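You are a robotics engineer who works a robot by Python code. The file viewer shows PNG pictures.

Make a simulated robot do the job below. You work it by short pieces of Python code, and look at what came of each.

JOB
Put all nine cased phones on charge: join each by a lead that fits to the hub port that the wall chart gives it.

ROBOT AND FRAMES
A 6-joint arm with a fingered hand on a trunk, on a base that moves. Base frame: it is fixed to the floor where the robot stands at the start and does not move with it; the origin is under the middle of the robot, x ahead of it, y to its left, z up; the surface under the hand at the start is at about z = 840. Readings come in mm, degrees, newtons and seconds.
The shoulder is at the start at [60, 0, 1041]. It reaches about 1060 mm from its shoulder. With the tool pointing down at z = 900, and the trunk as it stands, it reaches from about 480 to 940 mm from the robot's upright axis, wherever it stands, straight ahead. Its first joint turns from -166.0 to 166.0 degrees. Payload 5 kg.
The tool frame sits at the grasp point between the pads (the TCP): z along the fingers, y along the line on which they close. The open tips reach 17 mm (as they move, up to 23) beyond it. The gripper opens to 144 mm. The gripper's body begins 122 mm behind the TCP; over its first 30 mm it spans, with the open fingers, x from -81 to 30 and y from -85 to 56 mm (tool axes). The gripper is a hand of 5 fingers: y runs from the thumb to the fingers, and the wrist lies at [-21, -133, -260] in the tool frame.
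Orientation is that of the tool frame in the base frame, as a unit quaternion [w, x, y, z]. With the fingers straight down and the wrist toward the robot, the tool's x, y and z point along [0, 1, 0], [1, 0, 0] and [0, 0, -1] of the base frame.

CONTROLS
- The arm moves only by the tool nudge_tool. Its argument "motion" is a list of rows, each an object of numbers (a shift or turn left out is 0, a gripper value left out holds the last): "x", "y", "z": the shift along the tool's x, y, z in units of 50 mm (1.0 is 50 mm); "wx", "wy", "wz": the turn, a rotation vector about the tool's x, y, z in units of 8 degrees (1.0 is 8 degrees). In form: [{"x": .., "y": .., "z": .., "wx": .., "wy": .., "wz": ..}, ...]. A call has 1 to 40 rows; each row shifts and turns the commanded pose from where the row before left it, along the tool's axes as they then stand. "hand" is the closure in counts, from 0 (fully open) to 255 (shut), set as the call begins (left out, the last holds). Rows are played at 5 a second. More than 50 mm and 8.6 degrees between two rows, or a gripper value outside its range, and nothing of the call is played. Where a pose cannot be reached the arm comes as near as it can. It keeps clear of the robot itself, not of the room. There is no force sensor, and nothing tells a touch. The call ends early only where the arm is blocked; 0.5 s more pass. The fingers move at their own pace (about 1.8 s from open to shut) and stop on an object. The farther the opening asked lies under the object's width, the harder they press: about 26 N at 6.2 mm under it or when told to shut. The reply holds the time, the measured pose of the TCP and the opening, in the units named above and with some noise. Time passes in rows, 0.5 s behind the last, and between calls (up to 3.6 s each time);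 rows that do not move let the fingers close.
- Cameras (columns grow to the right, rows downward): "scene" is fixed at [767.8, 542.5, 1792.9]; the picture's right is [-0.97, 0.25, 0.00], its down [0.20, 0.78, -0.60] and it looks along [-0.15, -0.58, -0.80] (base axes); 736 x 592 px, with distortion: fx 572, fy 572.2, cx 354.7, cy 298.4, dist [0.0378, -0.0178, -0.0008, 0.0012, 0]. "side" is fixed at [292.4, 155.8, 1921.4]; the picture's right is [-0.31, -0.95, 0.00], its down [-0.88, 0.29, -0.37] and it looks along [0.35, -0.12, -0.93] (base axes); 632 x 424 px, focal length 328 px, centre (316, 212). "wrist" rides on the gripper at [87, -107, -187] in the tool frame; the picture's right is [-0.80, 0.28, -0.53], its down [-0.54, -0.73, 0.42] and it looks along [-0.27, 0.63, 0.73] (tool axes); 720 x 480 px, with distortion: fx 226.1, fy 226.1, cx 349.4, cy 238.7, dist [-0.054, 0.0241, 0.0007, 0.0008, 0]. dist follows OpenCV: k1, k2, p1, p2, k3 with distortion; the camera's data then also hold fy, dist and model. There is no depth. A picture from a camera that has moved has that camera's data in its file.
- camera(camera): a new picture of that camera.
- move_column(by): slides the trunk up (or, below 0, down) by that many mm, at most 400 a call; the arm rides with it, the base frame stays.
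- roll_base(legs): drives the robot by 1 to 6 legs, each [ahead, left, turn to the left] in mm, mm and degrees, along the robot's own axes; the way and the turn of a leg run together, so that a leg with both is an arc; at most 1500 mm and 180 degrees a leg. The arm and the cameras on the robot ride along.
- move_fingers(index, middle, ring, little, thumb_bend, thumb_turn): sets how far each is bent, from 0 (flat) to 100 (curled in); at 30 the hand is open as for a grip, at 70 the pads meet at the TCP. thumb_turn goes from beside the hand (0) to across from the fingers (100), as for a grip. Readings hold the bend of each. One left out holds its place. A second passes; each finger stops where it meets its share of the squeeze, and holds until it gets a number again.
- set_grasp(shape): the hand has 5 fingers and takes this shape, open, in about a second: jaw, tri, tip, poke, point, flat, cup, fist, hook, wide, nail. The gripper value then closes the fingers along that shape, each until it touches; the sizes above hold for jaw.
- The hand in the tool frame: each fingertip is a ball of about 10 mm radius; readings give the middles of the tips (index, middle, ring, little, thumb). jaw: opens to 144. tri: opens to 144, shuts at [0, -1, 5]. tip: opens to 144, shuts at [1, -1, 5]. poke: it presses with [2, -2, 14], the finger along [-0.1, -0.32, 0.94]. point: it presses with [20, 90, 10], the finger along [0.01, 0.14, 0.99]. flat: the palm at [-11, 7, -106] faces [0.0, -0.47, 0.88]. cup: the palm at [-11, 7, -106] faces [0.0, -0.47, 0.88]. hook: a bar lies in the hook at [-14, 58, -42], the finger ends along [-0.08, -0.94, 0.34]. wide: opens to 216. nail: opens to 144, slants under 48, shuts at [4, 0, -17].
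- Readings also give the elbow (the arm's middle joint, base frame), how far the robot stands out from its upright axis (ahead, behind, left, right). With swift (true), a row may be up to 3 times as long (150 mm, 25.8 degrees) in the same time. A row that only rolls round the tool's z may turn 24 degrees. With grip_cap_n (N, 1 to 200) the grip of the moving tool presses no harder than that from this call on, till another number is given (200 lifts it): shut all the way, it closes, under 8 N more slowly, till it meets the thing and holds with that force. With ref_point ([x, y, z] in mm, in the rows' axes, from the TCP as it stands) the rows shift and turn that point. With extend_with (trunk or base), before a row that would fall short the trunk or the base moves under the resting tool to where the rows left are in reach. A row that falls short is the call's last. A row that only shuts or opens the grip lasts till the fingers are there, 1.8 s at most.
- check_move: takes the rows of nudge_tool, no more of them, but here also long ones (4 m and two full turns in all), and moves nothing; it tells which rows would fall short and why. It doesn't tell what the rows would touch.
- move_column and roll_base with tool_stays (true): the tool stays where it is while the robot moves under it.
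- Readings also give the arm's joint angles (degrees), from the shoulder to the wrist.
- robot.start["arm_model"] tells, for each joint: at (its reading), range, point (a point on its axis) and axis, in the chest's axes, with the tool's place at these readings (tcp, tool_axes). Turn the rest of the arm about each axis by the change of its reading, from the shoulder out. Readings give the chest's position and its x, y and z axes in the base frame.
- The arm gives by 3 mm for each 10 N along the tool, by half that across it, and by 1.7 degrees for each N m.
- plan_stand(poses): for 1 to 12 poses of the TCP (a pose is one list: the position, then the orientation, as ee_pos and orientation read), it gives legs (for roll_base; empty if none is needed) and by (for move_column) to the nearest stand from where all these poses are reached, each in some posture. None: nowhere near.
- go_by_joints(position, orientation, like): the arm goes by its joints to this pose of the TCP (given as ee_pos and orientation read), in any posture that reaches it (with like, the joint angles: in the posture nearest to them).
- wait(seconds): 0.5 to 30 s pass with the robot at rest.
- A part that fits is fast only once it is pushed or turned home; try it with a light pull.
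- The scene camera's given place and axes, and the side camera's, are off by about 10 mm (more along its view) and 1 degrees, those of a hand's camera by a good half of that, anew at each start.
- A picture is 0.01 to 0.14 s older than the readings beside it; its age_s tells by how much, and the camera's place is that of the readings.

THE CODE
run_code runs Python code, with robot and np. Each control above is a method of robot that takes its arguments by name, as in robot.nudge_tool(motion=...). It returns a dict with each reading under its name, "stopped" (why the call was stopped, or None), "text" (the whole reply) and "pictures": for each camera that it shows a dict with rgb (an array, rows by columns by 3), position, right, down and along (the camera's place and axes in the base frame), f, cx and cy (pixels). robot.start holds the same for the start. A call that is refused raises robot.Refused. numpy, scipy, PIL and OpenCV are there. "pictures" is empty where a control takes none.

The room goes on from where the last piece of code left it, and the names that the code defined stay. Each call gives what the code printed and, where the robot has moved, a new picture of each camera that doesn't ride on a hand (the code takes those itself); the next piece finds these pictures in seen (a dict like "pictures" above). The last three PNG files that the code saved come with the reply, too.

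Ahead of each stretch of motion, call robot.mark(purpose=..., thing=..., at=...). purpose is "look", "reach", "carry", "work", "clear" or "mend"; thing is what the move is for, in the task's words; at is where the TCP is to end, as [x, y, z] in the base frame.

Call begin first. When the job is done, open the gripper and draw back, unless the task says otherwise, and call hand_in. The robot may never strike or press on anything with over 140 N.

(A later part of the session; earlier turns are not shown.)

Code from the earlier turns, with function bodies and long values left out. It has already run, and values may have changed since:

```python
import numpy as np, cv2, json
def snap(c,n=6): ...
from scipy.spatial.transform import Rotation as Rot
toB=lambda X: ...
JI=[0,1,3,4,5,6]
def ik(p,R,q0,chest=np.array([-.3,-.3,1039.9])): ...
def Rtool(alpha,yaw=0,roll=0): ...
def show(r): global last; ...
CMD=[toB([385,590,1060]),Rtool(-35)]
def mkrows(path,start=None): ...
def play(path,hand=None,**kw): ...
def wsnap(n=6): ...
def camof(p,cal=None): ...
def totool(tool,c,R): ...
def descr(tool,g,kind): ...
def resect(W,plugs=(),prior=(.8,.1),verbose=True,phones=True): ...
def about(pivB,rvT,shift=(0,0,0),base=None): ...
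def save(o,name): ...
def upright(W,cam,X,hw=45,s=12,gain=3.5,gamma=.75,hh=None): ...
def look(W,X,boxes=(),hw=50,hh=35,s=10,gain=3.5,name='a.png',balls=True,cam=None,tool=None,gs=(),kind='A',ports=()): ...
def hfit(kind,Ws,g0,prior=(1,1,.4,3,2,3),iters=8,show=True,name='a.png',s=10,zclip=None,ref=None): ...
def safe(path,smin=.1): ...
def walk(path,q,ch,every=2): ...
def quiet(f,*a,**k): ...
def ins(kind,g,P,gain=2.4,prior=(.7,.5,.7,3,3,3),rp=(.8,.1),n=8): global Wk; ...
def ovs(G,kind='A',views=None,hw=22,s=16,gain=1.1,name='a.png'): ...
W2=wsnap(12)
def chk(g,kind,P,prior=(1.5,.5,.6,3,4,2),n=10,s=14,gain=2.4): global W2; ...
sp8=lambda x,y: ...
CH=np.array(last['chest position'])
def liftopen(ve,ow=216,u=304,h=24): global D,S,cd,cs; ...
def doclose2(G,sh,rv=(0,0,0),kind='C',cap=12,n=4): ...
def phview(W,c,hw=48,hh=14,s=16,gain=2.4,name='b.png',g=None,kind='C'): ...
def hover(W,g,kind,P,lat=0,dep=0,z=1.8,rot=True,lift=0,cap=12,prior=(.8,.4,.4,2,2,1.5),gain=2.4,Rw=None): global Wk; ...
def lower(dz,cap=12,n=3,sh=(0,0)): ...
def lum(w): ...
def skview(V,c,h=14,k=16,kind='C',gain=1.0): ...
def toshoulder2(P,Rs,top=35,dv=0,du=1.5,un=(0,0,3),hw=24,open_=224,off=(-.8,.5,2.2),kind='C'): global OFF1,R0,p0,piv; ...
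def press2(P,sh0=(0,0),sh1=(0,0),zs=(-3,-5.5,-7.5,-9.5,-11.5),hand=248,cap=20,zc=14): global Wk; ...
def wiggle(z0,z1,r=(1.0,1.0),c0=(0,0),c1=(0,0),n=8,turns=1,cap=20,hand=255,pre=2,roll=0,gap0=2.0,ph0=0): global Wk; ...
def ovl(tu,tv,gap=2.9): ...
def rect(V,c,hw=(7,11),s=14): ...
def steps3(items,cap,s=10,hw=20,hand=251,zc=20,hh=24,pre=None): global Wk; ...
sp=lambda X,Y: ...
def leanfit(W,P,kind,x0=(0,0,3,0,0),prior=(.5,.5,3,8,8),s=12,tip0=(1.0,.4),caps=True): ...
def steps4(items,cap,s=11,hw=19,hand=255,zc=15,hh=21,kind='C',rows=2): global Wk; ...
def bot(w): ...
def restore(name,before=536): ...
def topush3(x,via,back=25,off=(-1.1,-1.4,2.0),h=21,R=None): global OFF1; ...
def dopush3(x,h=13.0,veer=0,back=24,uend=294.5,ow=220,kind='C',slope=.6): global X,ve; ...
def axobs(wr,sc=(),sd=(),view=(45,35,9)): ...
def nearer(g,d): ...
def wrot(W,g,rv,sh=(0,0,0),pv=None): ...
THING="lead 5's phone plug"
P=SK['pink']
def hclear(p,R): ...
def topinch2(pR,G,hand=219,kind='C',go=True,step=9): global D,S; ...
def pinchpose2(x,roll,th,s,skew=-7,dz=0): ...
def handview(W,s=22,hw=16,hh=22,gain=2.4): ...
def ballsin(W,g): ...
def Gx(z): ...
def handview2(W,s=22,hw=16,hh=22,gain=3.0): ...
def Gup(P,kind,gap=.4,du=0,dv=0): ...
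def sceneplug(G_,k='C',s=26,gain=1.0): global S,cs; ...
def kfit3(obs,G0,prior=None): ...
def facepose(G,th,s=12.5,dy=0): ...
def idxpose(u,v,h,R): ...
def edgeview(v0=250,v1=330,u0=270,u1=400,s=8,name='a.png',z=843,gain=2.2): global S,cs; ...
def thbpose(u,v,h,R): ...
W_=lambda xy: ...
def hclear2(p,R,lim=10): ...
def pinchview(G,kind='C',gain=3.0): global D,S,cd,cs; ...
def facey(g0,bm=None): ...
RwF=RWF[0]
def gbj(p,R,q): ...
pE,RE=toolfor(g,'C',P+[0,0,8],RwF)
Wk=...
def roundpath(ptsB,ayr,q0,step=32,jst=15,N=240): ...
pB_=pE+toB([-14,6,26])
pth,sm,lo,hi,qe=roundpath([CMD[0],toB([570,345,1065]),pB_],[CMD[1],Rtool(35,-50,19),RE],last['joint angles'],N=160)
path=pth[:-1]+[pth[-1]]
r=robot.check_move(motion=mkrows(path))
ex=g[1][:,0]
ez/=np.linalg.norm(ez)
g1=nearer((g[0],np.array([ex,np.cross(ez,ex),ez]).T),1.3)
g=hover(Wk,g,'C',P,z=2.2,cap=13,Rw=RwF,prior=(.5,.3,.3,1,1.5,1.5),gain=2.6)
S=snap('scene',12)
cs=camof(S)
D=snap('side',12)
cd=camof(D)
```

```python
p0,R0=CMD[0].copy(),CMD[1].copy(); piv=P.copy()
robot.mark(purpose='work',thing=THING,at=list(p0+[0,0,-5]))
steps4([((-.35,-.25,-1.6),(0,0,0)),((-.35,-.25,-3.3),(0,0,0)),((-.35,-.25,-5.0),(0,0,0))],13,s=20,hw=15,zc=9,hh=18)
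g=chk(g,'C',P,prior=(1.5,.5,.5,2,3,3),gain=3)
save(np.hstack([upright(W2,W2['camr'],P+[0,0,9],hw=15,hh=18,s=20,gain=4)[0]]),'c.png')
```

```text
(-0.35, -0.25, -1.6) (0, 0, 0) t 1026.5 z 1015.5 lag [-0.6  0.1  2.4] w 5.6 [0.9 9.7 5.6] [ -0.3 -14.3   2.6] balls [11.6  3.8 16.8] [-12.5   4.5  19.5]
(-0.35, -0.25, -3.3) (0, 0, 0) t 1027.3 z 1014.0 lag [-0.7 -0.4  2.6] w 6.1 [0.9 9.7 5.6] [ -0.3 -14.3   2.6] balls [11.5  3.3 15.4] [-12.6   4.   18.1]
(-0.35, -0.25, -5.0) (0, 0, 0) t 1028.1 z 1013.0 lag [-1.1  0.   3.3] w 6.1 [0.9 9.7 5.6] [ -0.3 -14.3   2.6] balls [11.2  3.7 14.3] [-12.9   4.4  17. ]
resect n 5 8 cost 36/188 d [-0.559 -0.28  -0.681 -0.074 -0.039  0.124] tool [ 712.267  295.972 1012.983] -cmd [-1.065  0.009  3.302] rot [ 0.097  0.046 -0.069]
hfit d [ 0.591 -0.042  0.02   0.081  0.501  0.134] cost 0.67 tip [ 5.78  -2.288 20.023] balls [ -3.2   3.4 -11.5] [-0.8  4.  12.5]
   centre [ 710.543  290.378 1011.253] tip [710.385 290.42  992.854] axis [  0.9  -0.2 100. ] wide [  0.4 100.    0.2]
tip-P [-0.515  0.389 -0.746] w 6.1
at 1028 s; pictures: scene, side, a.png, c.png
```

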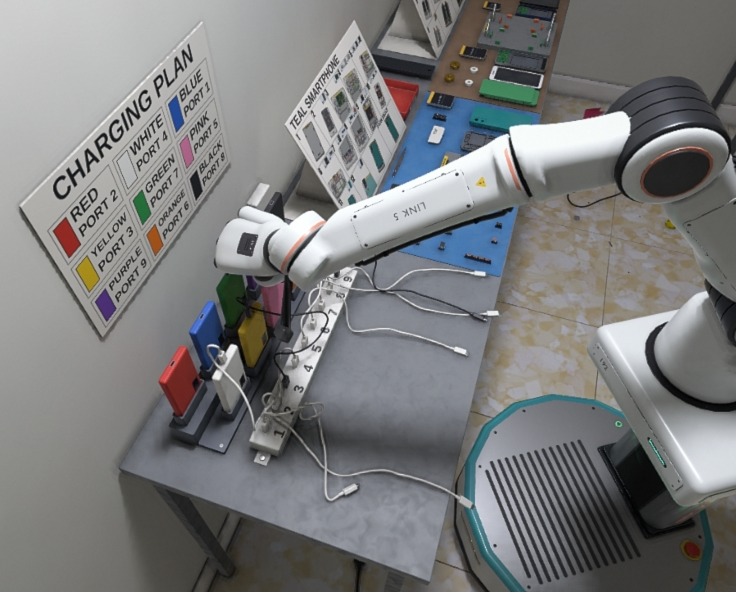

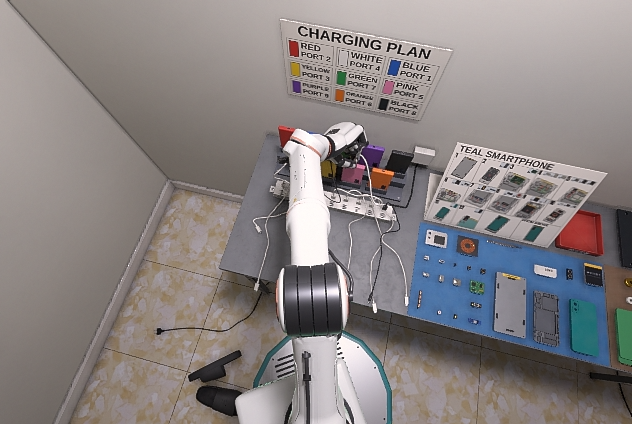

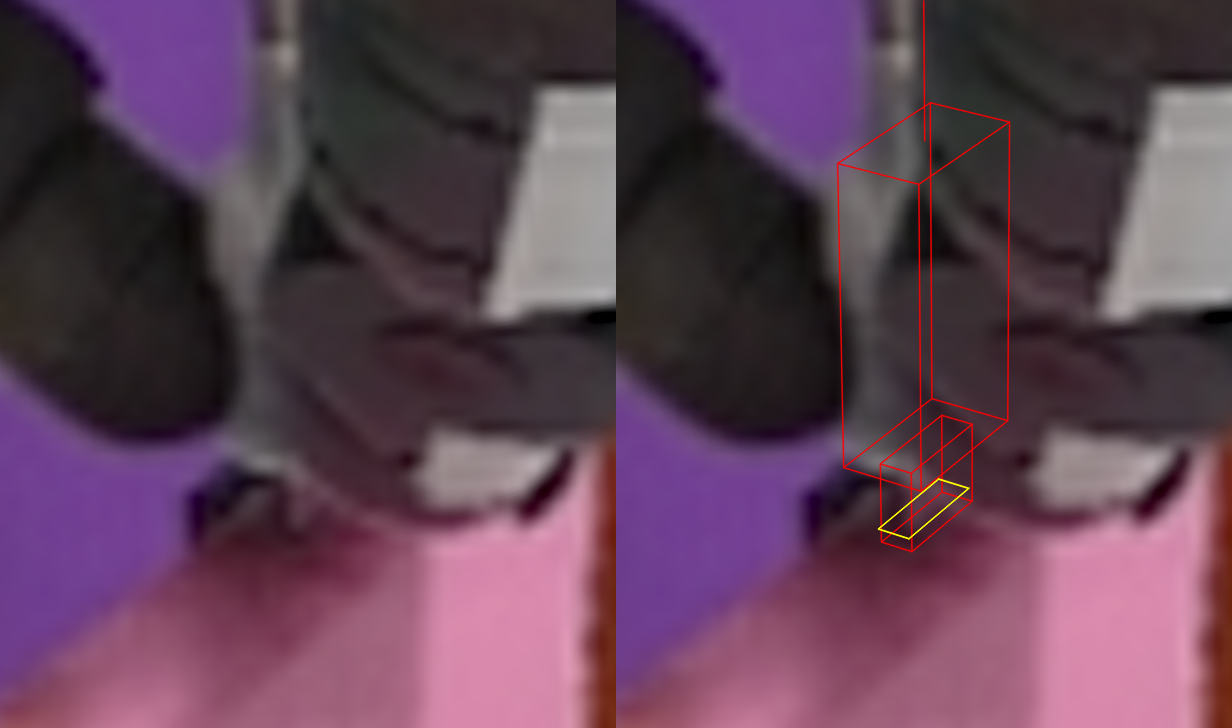

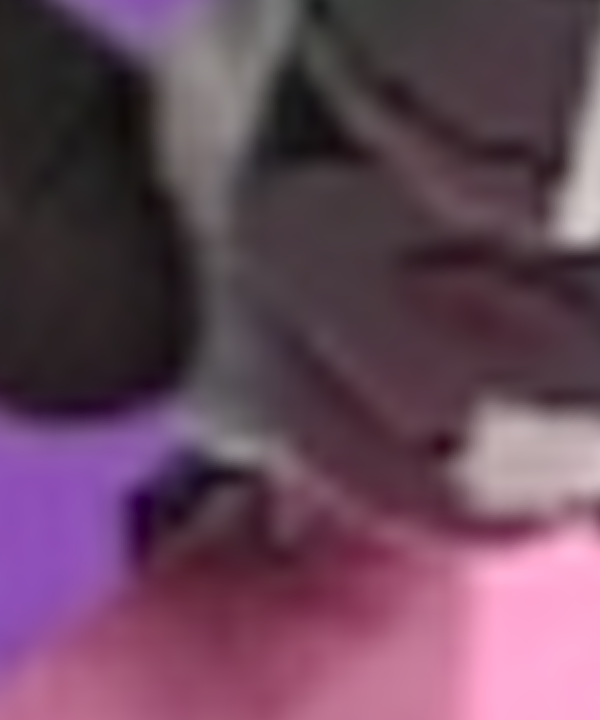

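```python
steps4([((-.4,.4,-5.6),(0,0,0)),((-.5,.7,-7.0),(0,0,0)),((-.4,.5,-8.5),(0,0,0))],13,s=20,hw=15,zc=9,hh=18)
im=cv2.imread('a.png'); cv2.imwrite('c.png',im)
g=chk(g,'C',P,prior=(1.5,.5,.5,2,3,3),gain=3)
```

```text
(-0.4, 0.4, -5.6) (0, 0, 0) t 1028.6 z 1013.0 lag [-0.8 -0.3  3.9] w 5.0 [0.9 9.7 5.6] [ -0.3 -14.3   2.6] balls [11.4  4.  14.4] [-12.7   4.8  17. ]
(-0.5, 0.7, -7.0) (0, 0, 0) t 1029.1 z 1012.5 lag [-0.5 -0.2  4.8] w 5.0 [0.9 9.7 5.6] [ -0.3 -14.3   2.6] balls [11.5  4.4 13.8] [-12.5   5.1  16.5]
(-0.4, 0.5, -8.5) (0, 0, 0) t 1029.6 z 1011.9 lag [-1.   0.2  5.7] w 5.0 [0.9 9.7 5.6] [ -0.3 -14.3   2.6] balls [11.2  4.7 13.3] [-12.9   5.4  15.9]
resect n 6 8 cost 34/190 d [-0.299  0.017 -0.001 -0.049 -0.019  0.112] tool [ 712.283  296.933 1011.932] -cmd [-0.999  0.22   5.751] rot [ 0.031  0.014 -0.068]
hfit d [ 0.154 -0.065  0.092 -0.027  0.192 -0.202] cost 0.56 tip [ 5.695 -2.437 19.889] balls [ -3.3   3.4 -11.6] [-1.   4.1 12.5]
   centre [ 710.469  291.271 1010.361] tip [710.259 291.357 991.963] axis [  1.1  -0.5 100. ] wide [  0.5 100.    0.5]
tip-P [-0.641  1.326 -1.637] w 5.0
at 1030 s; pictures: scene, side, c.png, a.png
```

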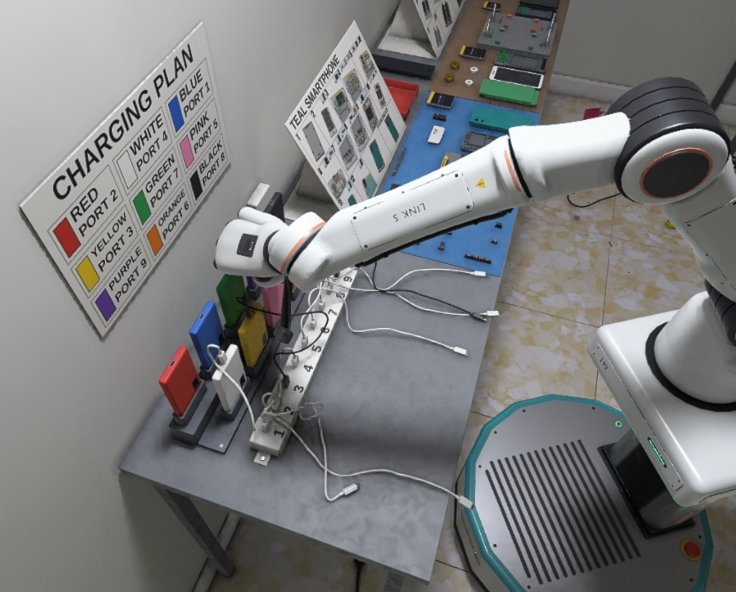

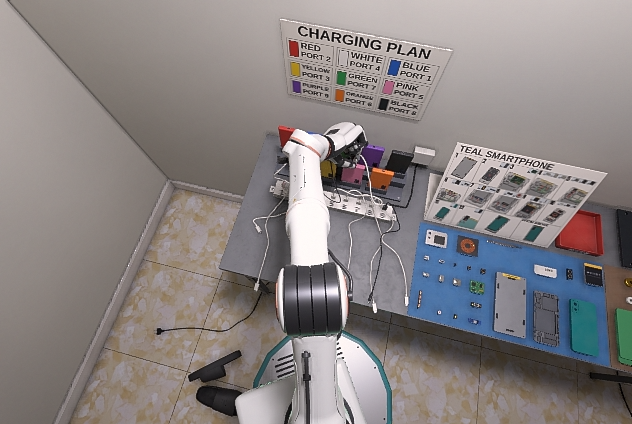

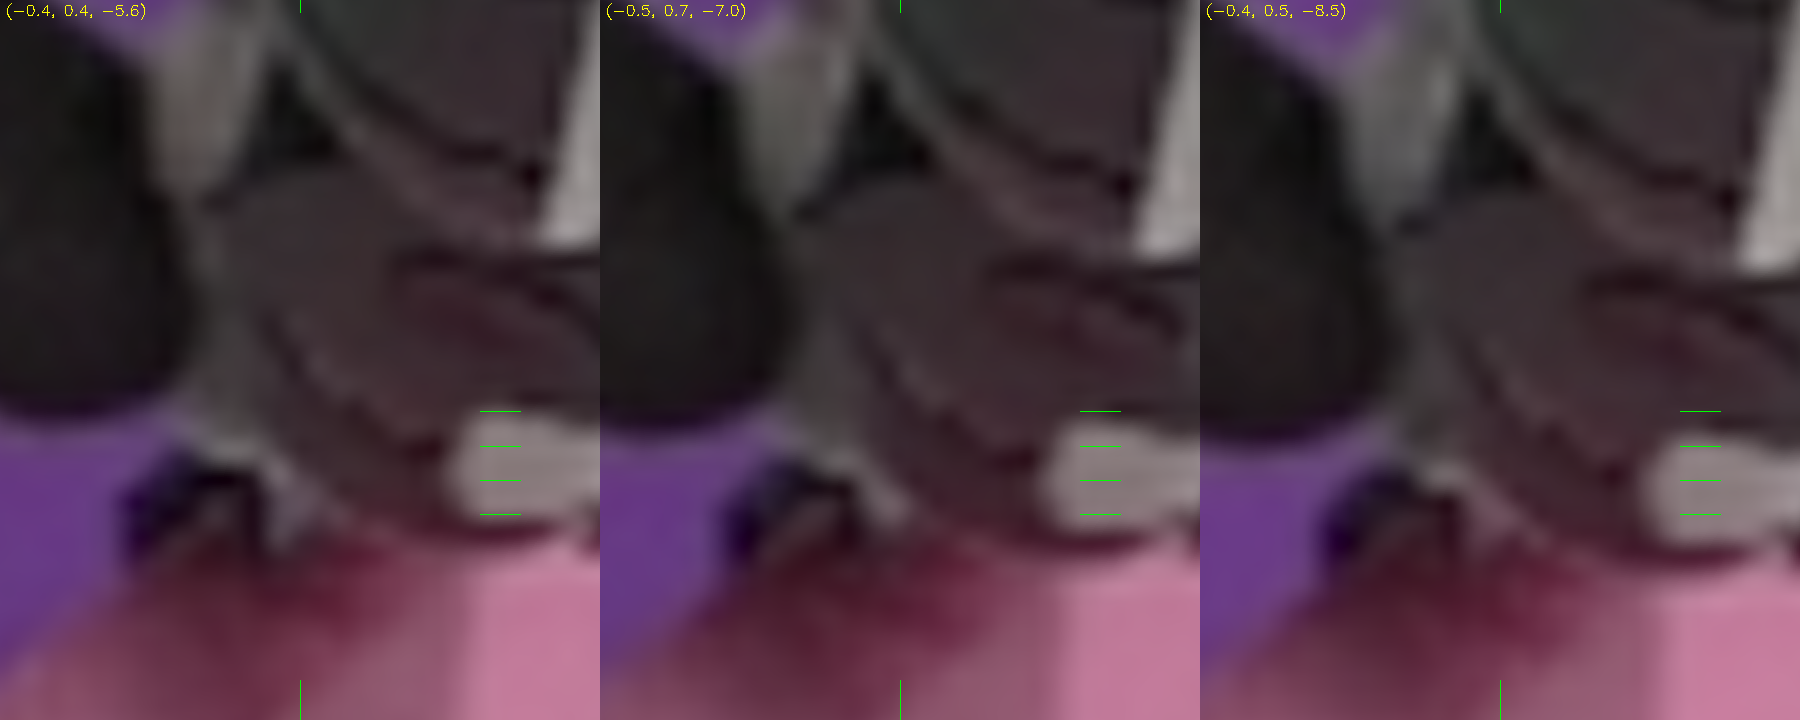

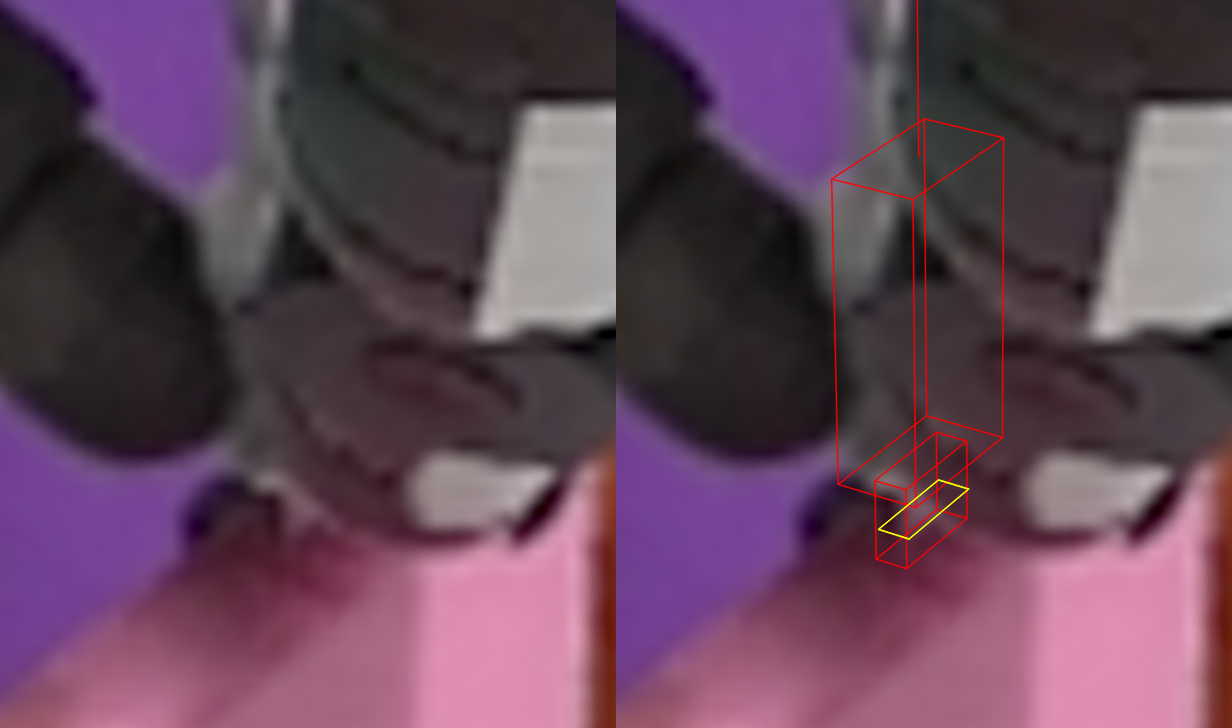

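```python
steps4([((-.3,.3,-10.5),(0,0,0)),((-.3,.2,-13),(0,0,0)),((-.3,.2,-15.5),(0,0,0))],21,s=16,hw=17,zc=14,hh=24)
im=cv2.imread('a.png'); cv2.imwrite('c.png',im)
g=chk(g,'C',P,prior=(1.5,.5,.5,2,3,3),gain=3)
```

```text
(-0.3, 0.3, -10.5) (0, 0, 0) t 1030.1 z 1010.5 lag [-0.5  0.2  6.3] w 6.6 [0.9 9.7 5.6] [ -0.1 -12.7   3. ] balls [11.8  4.4 11.9] [-10.6   5.1  14.1]
(-0.3, 0.2, -13) (0, 0, 0) t 1030.6 z 1009.2 lag [-0.4  0.6  7.5] w 6.5 [0.9 9.7 5.6] [ -0.9 -12.8   2.9] balls [11.9  4.7 10.6] [-10.7   4.8  13.3]
(-0.3, 0.2, -15.5) (0, 0, 0) t 1031.1 z 1006.8 lag [-0.6  0.2  7.6] w 6.5 [0.9 9.7 5.6] [ -0.9 -12.8   2.9] balls [11.7  4.4  8.2] [-10.9   4.4  10.9]
resect n 5 8 cost 30/182 d [-1.557  0.602  0.434 -0.067 -0.072  0.027] tool [ 712.791  296.649 1006.779] -cmd [-0.591  0.237  7.598] rot [-0.11   0.019 -0.006]
hfit d [-0.018 -0.031  0.017  0.007  0.305 -0.159] cost 0.12 tip [ 5.72  -2.552 19.89 ] balls [ -3.3   3.5 -11.7] [-0.9  3.4 10.9]
   centre [ 710.966  290.951 1005.205] tip [710.657 291.043 986.807] axis [  1.7  -0.5 100. ] wide [  0.3 100.    0.5]
tip-P [-0.243  1.012 -6.793] w 6.5
at 1031 s; pictures: scene, side, c.png, a.png
```

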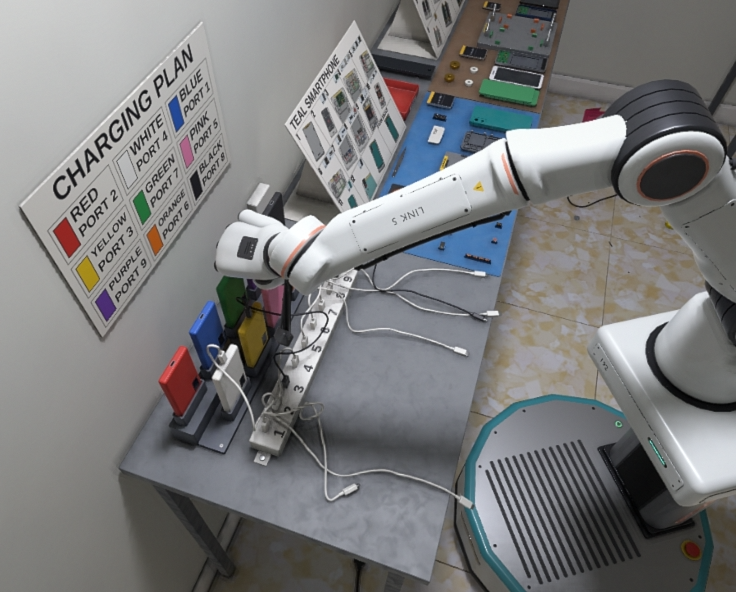

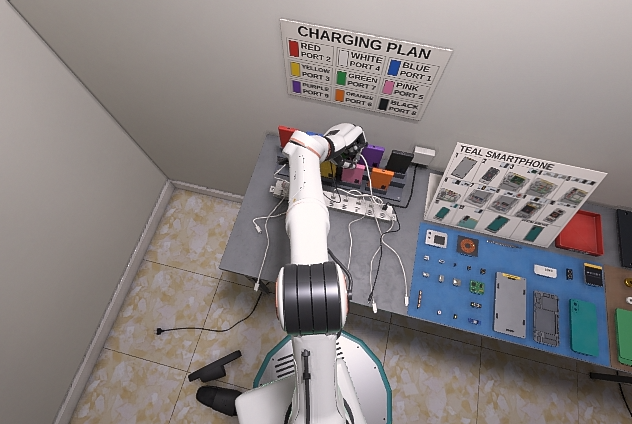

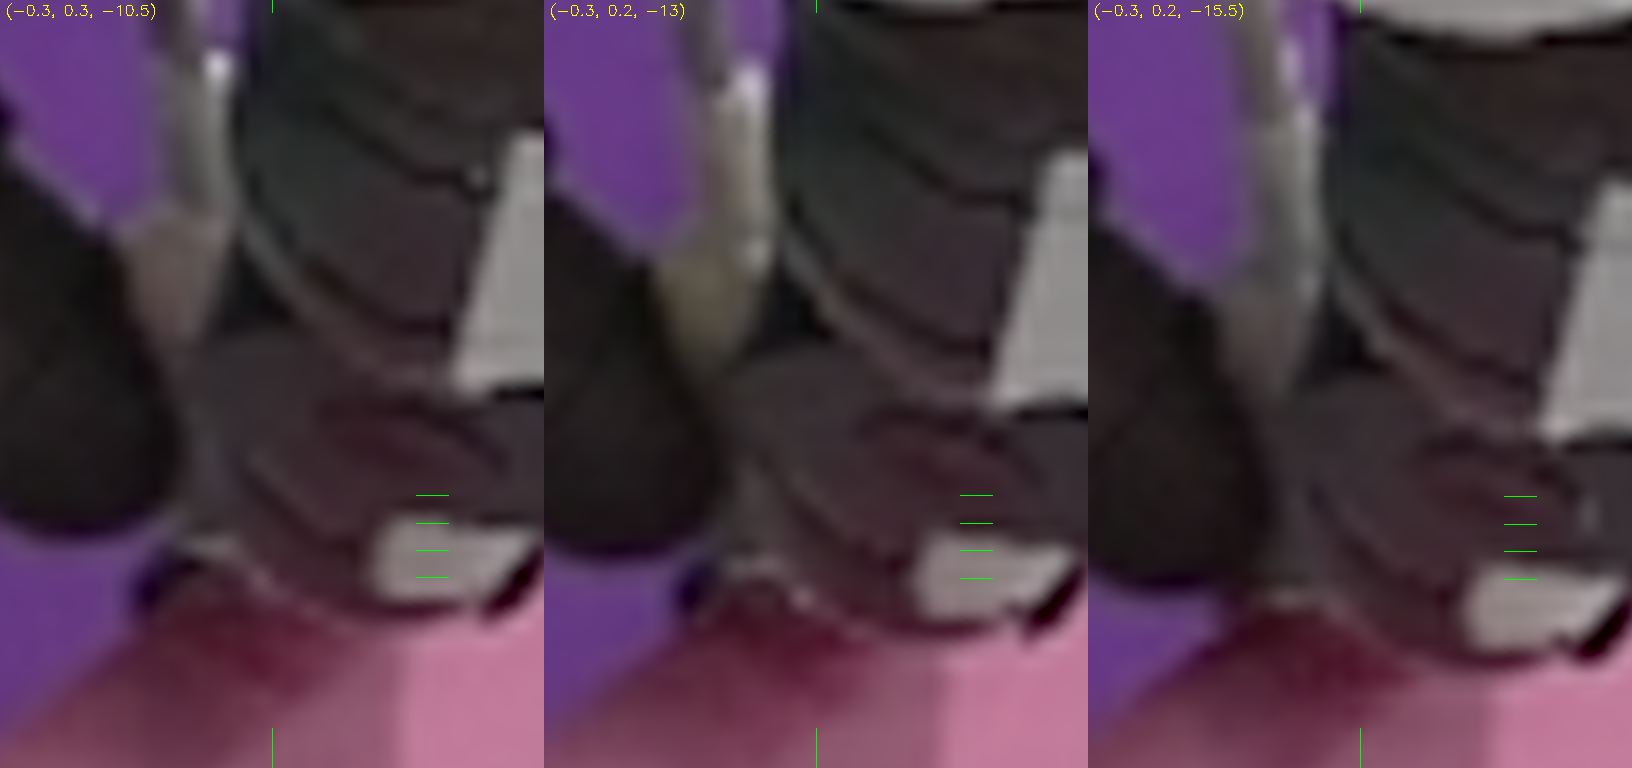

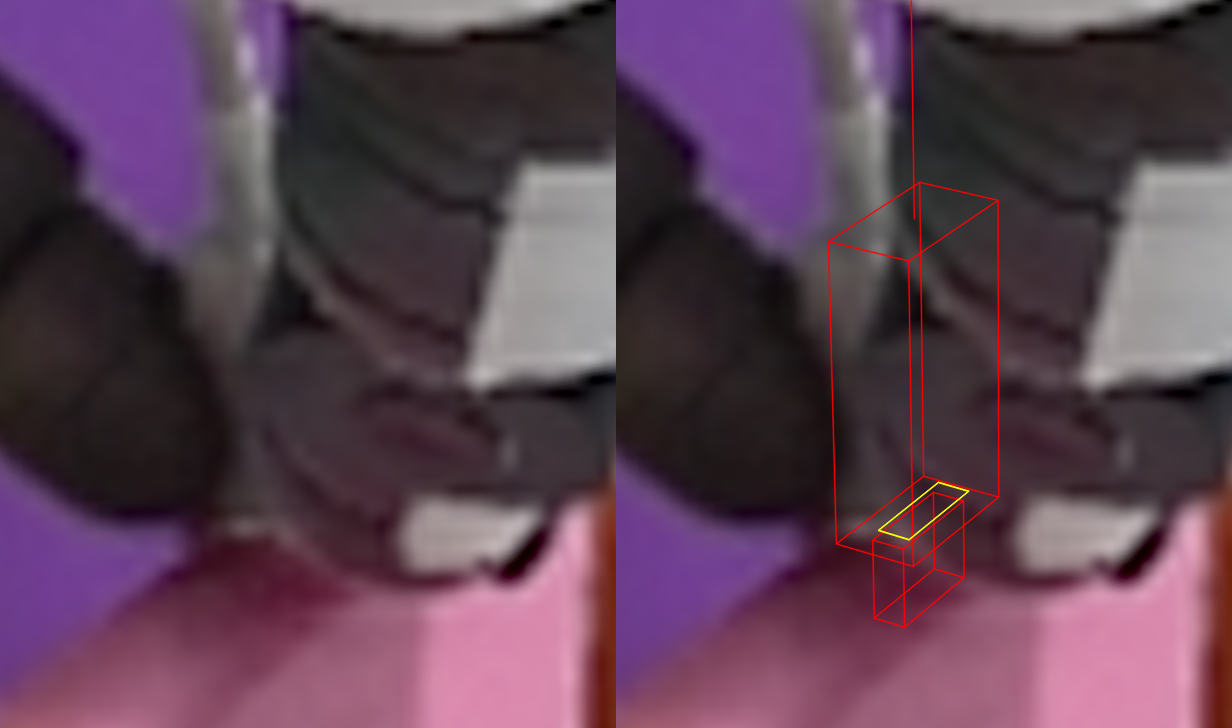

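```python
robot.mark(purpose='work',thing=THING,at=list(p0+[0,0,-10]))
quiet(play,[about(piv,(0,0,0),(-.3,.2,-11),(p0,R0))],hand=255,grip_cap_n=21)
steps4([((-.3,.2,-10.3),(0,0,0)),((-.3,-2.6,-3.2),(0,0,0))],21,s=16,hw=17,zc=14,hh=24,hand=228)
im=cv2.imread('a.png'); cv2.imwrite('c.png',im)
steps4([((-.3,-2.6,-3.2),(0,0,0))],21,s=16,hw=17,zc=14,hh=24,rows=3)
```

```text
(-0.3, 0.2, -10.3) (0, 0, 0) t 1033.5 z 1006.5 lag [-1.  -0.7  2.1] w 15.9 [ 0.9 17.7  6.2] [ -0.1 -19.2   4. ] balls [19.3  3.1  7.5] [-17.7   3.7   9.2]
(-0.3, -2.6, -3.2) (0, 0, 0) t 1034.1 z 1013.8 lag [-1.4 -0.5  2.4] w 16.3 [ 0.9 17.7  6.2] [ -0.1 -19.2   4. ] balls [18.9  0.4 14.8] [-18.1   1.   16.5]
(-0.3, -2.6, -3.2) (0, 0, 0) t 1036.0 z 1013.4 lag [-1.2 -0.7  2. ] w 0.1 [ 4.6 10.5  5.7] [ -1.3 -11.2   4.1] balls [12.   3.7 12.8] [-9.9 -0.3 16.8]
at 1036 s; pictures: scene, side, c.png, a.png
```

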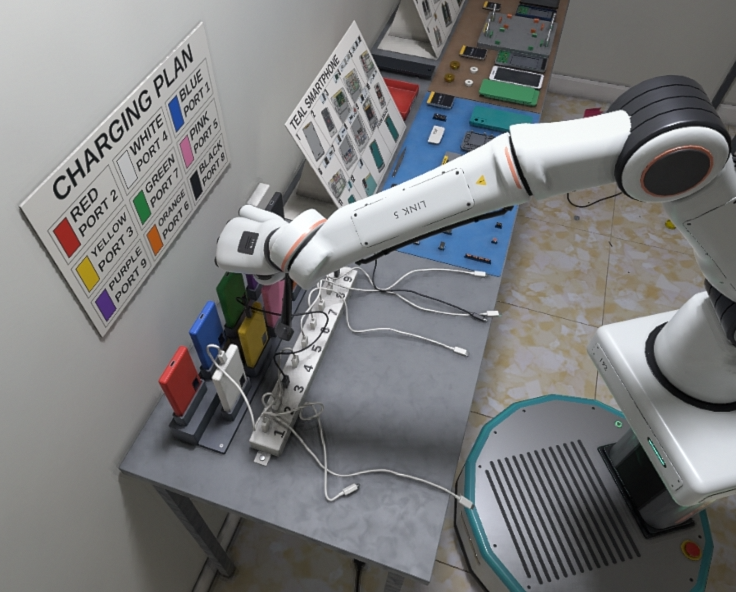

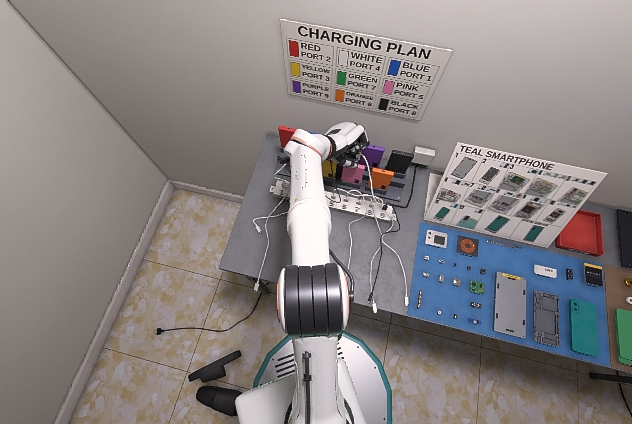

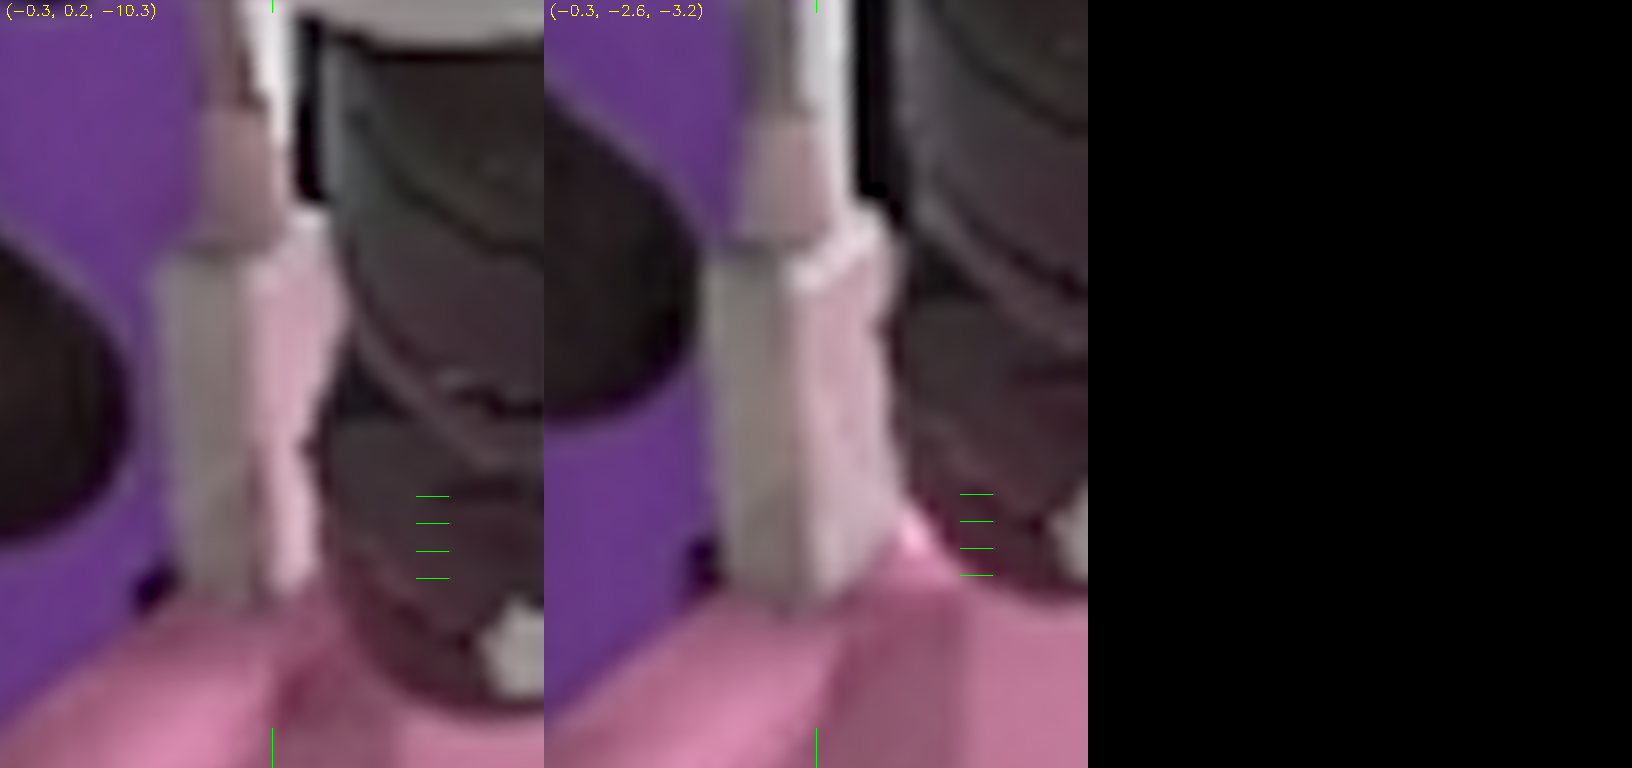

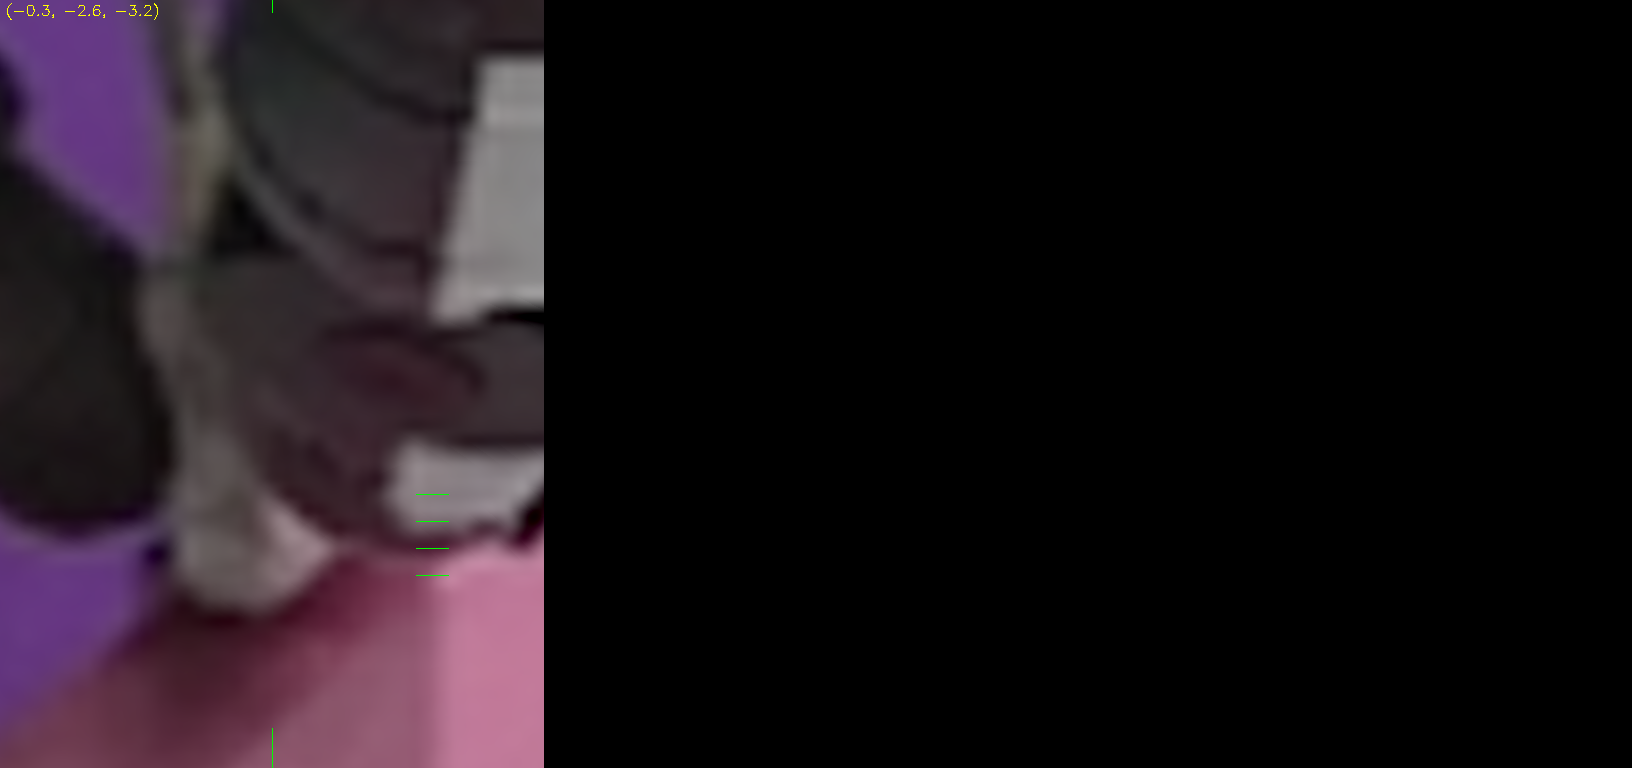

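```python
steps4([((-1.3,-2.9,-6.5),(0,0,0)),((-1.4,-2.9,-9.5),(0,0,0)),((-1.4,-2.9,-12),(0,0,0))],21,s=16,hw=17,zc=14,hh=24)
```

```text
(-1.3, -2.9, -6.5) (0, 0, 0) t 1036.6 z 1013.1 lag [-0.1 -0.7  4.9] w 0.1 [ 6.4 11.3  7.2] [ -1.3 -11.2   4.1] balls [13.   4.2 10.3] [-9.7 -0.6 16.4]
(-1.4, -2.9, -9.5) (0, 0, 0) t 1037.2 z 1012.7 lag [ 0.3 -0.5  7.5] w 0.1 [ 6.4 11.3  7.2] [  0.7 -10.6   3.4] balls [13.2  4.4  9.9] [-8.9  1.7 15.6]
(-1.4, -2.9, -12) (0, 0, 0) t 1037.8 z 1012.5 lag [ 0.4 -0.3  9.8] w 0.1 [ 4.9 10.3  7.1] [  0.7 -10.6   3.4] balls [12.3  3.3 10.5] [-8.8  1.9 15.3]
at 1038 s; pictures: scene, side, a.png
```

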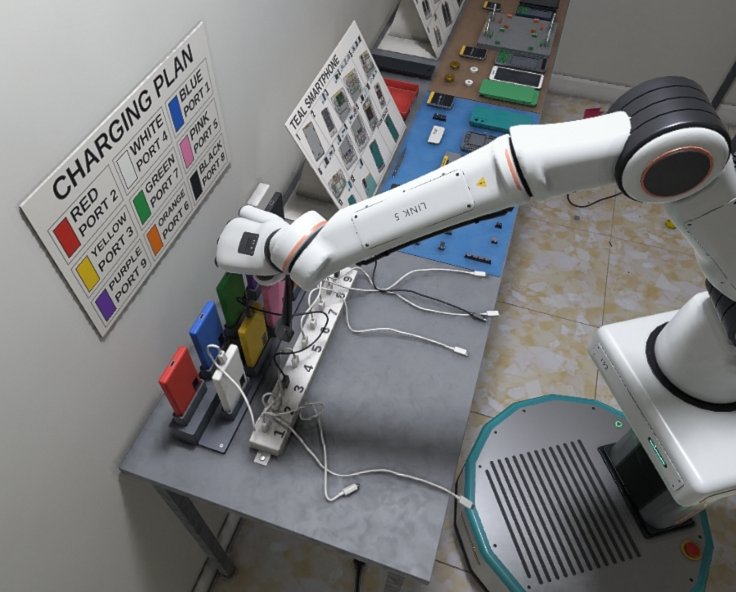

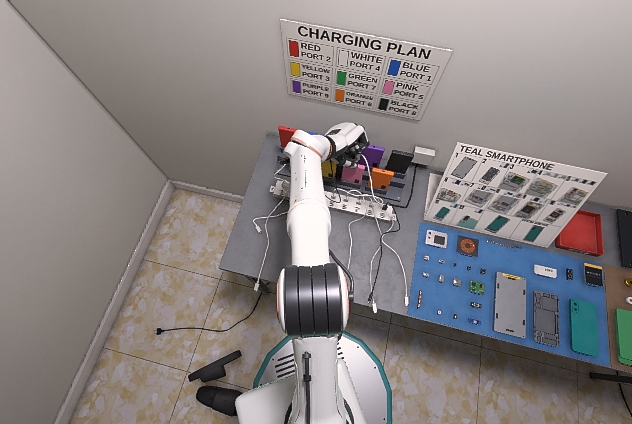

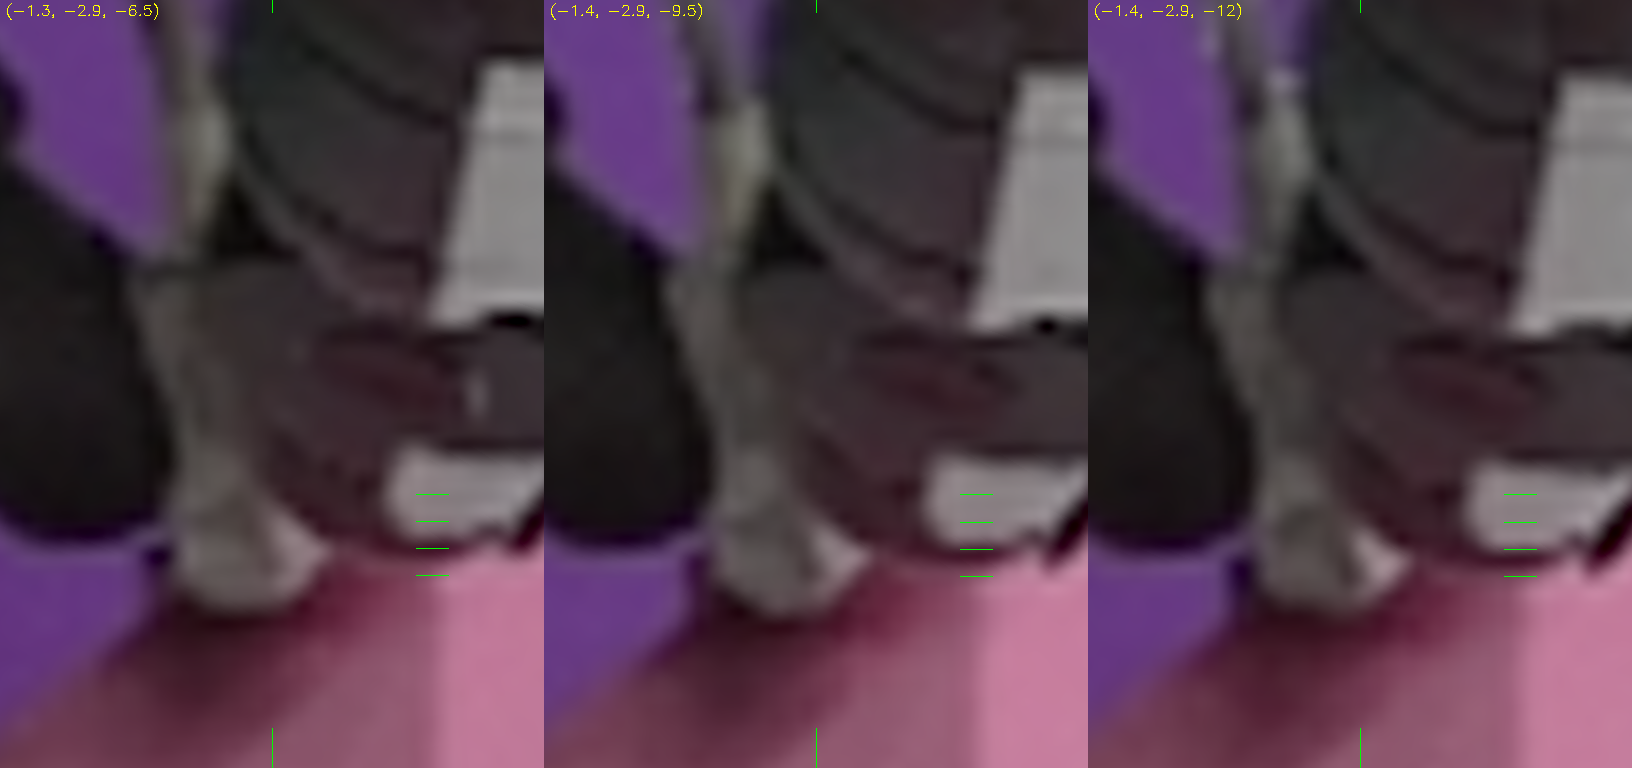

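```python
quiet(play,[about(piv,(0,0,0),(-1.8,-2.9,-6),(p0,R0))],hand=228,grip_cap_n=13)
steps4([((-1.0,-2.9,-3.2),(0,0,0))],13,s=16,hw=17,zc=14,hh=24,hand=226)
Wk=wsnap(20); resect(Wk)
Gs,im=leanfit(Wk,P,'C',x0=(0,0,1.5,3,0),tip0=(0.2,0.4)); save(im,'b.png')
look(Wk,P+[0,0,13],hw=17,hh=24,s=18,gain=2.6,gs=[totool(Wk['tool'],*Gs)],tool=Wk['tool'],cam=Wk['camr'],ports=[P],name='a.png',kind='C',balls=False)
```

```text
(-1.0, -2.9, -3.2) (0, 0, 0) t 1039.5 z 1014.0 lag [-1.7 -0.6  2.6] w 15.5 [ 1.5 17.5  6. ] [  0.7 -19.5   4. ] balls [17.7  0.6 14.9] [-19.3   1.3  16.3]
resect n 4 8 cost 33/193 d [-0.244 -0.393 -0.471 -0.097 -0.02   0.07 ] tool [ 710.993  292.675 1014.037] -cmd [-1.689 -0.638  2.556] rot [ 0.112  0.147 -0.061]
tip -0.15 0.18 gap 1.68 lean u 0.4 v 2.8 cost 2.15
at 1039 s; pictures: scene, side, b.png, a.png
```

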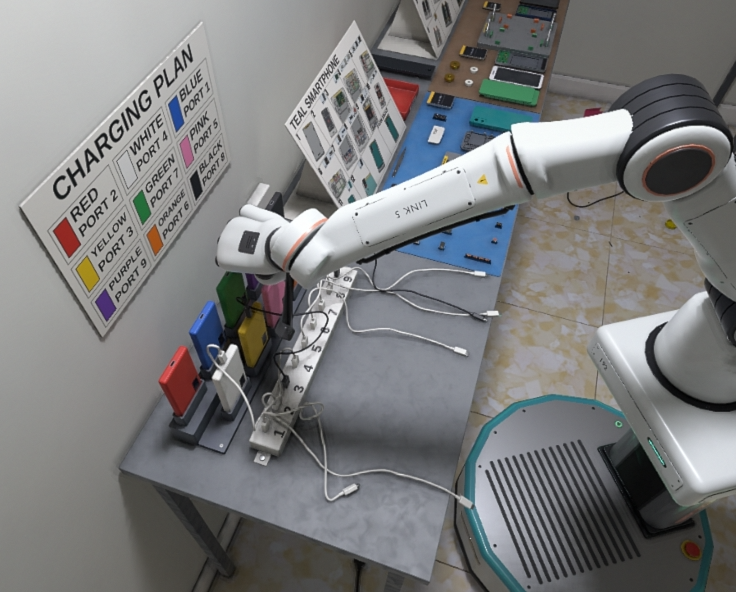

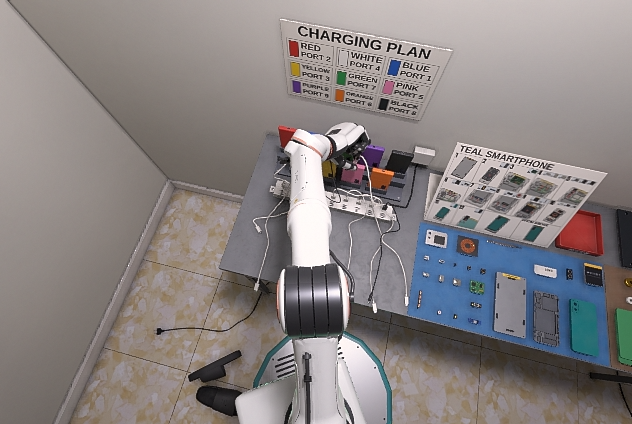

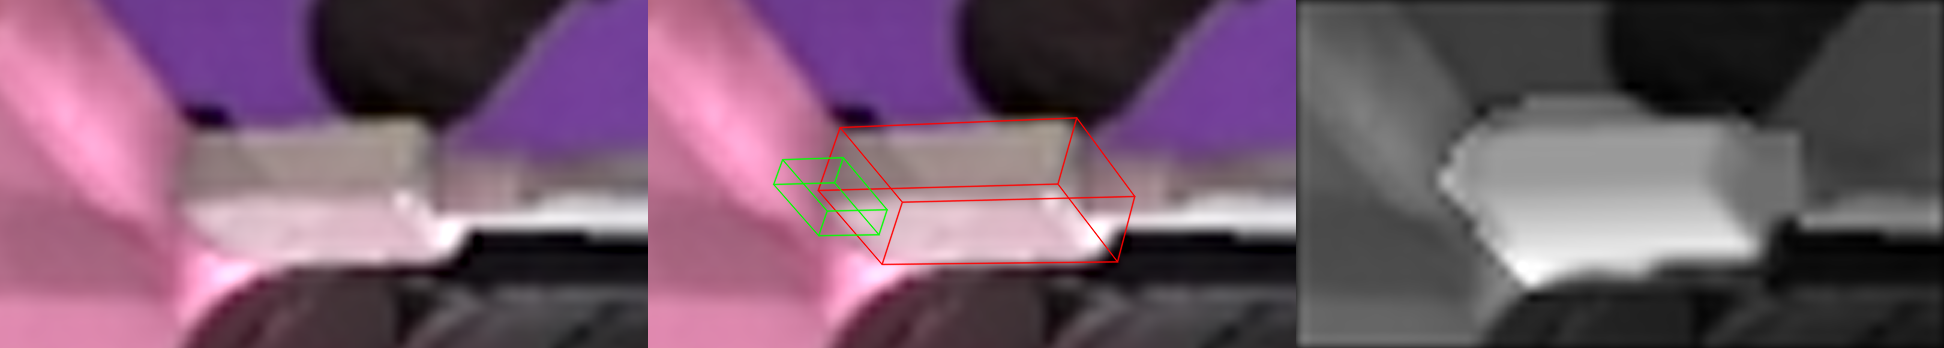

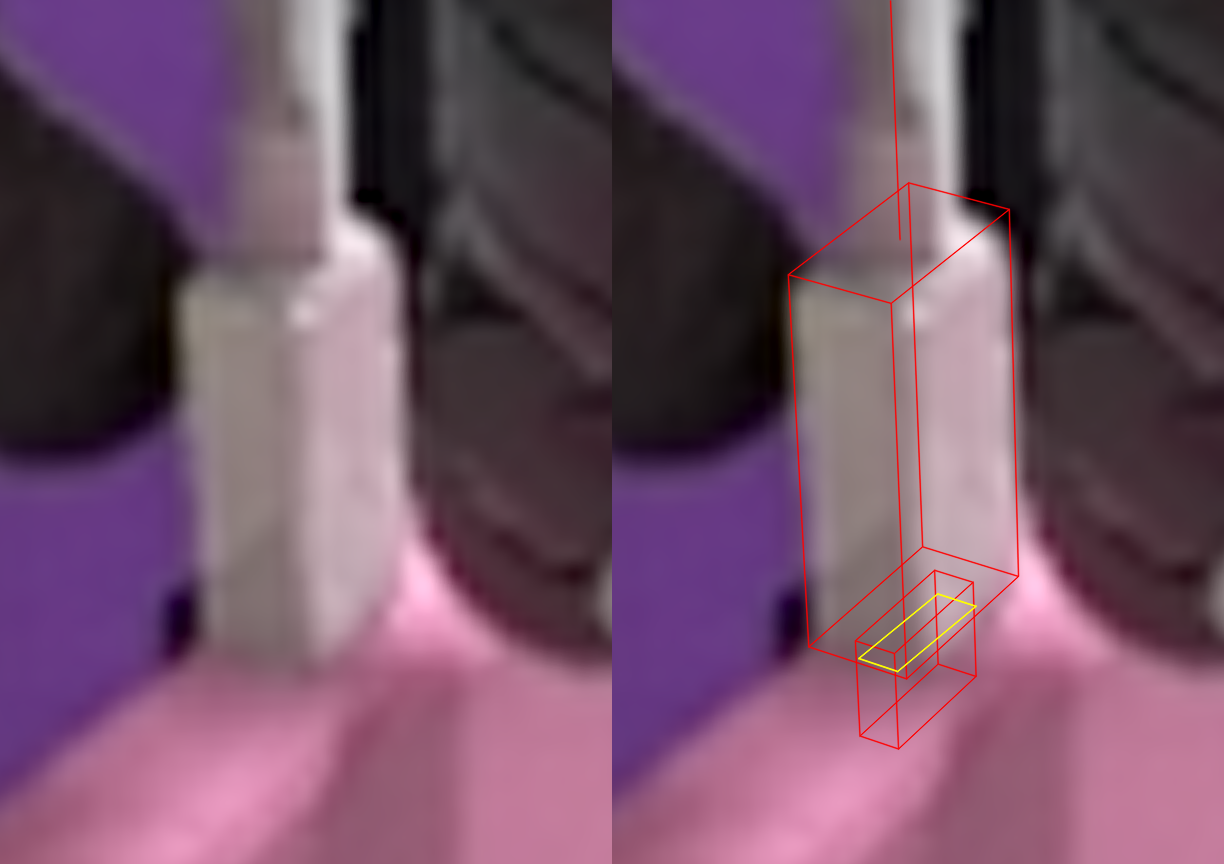

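```python
robot.mark(purpose='work',thing=THING,at=list(p0+[0,0,-8]))
steps4([((-.6,-2.2,-2.6),(0,0,0))],12,s=16,hw=17,zc=14,hh=24,rows=4); i1=cv2.imread('a.png')[:,:544]
steps4([((-.6,-2.2,-6.0),(0,0,0))],13,s=16,hw=17,zc=14,hh=24); i2=cv2.imread('a.png')[:,:544]
steps4([((-.6,-2.2,-8.8),(0,0,0))],18,s=16,hw=17,zc=14,hh=24); i3=cv2.imread('a.png')[:,:544]
cv2.imwrite('a.png',np.hstack([i1,i2,i3]))
```

```text
(-0.6, -2.2, -2.6) (0, 0, 0) t 1040.8 z 1013.5 lag [-1.1 -1.2  1.4] w 4.5 [ 2.4 10.5  5.7] [ -0.4 -12.9   4.2] balls [11.7  1.8 14. ] [-11.8   0.4  16.3]
(-0.6, -2.2, -6.0) (0, 0, 0) t 1041.6 z 1013.0 lag [-0.7 -0.1  4.3] w 3.7 [ 2.4 10.5  5.7] [ -0.4 -12.9   4.2] balls [12.2  2.8 13.5] [-11.3   1.4  15.7]
(-0.6, -2.2, -8.8) (0, 0, 0) t 1042.2 z 1012.5 lag [-0.5 -0.3  6.6] w 4.3 [ 2.4 10.5  5.7] [ -1.5 -13.4   2.7] balls [12.3  2.6 13. ] [-11.7   1.1  17.1]
at 1042 s; pictures: scene, side, a.png
```

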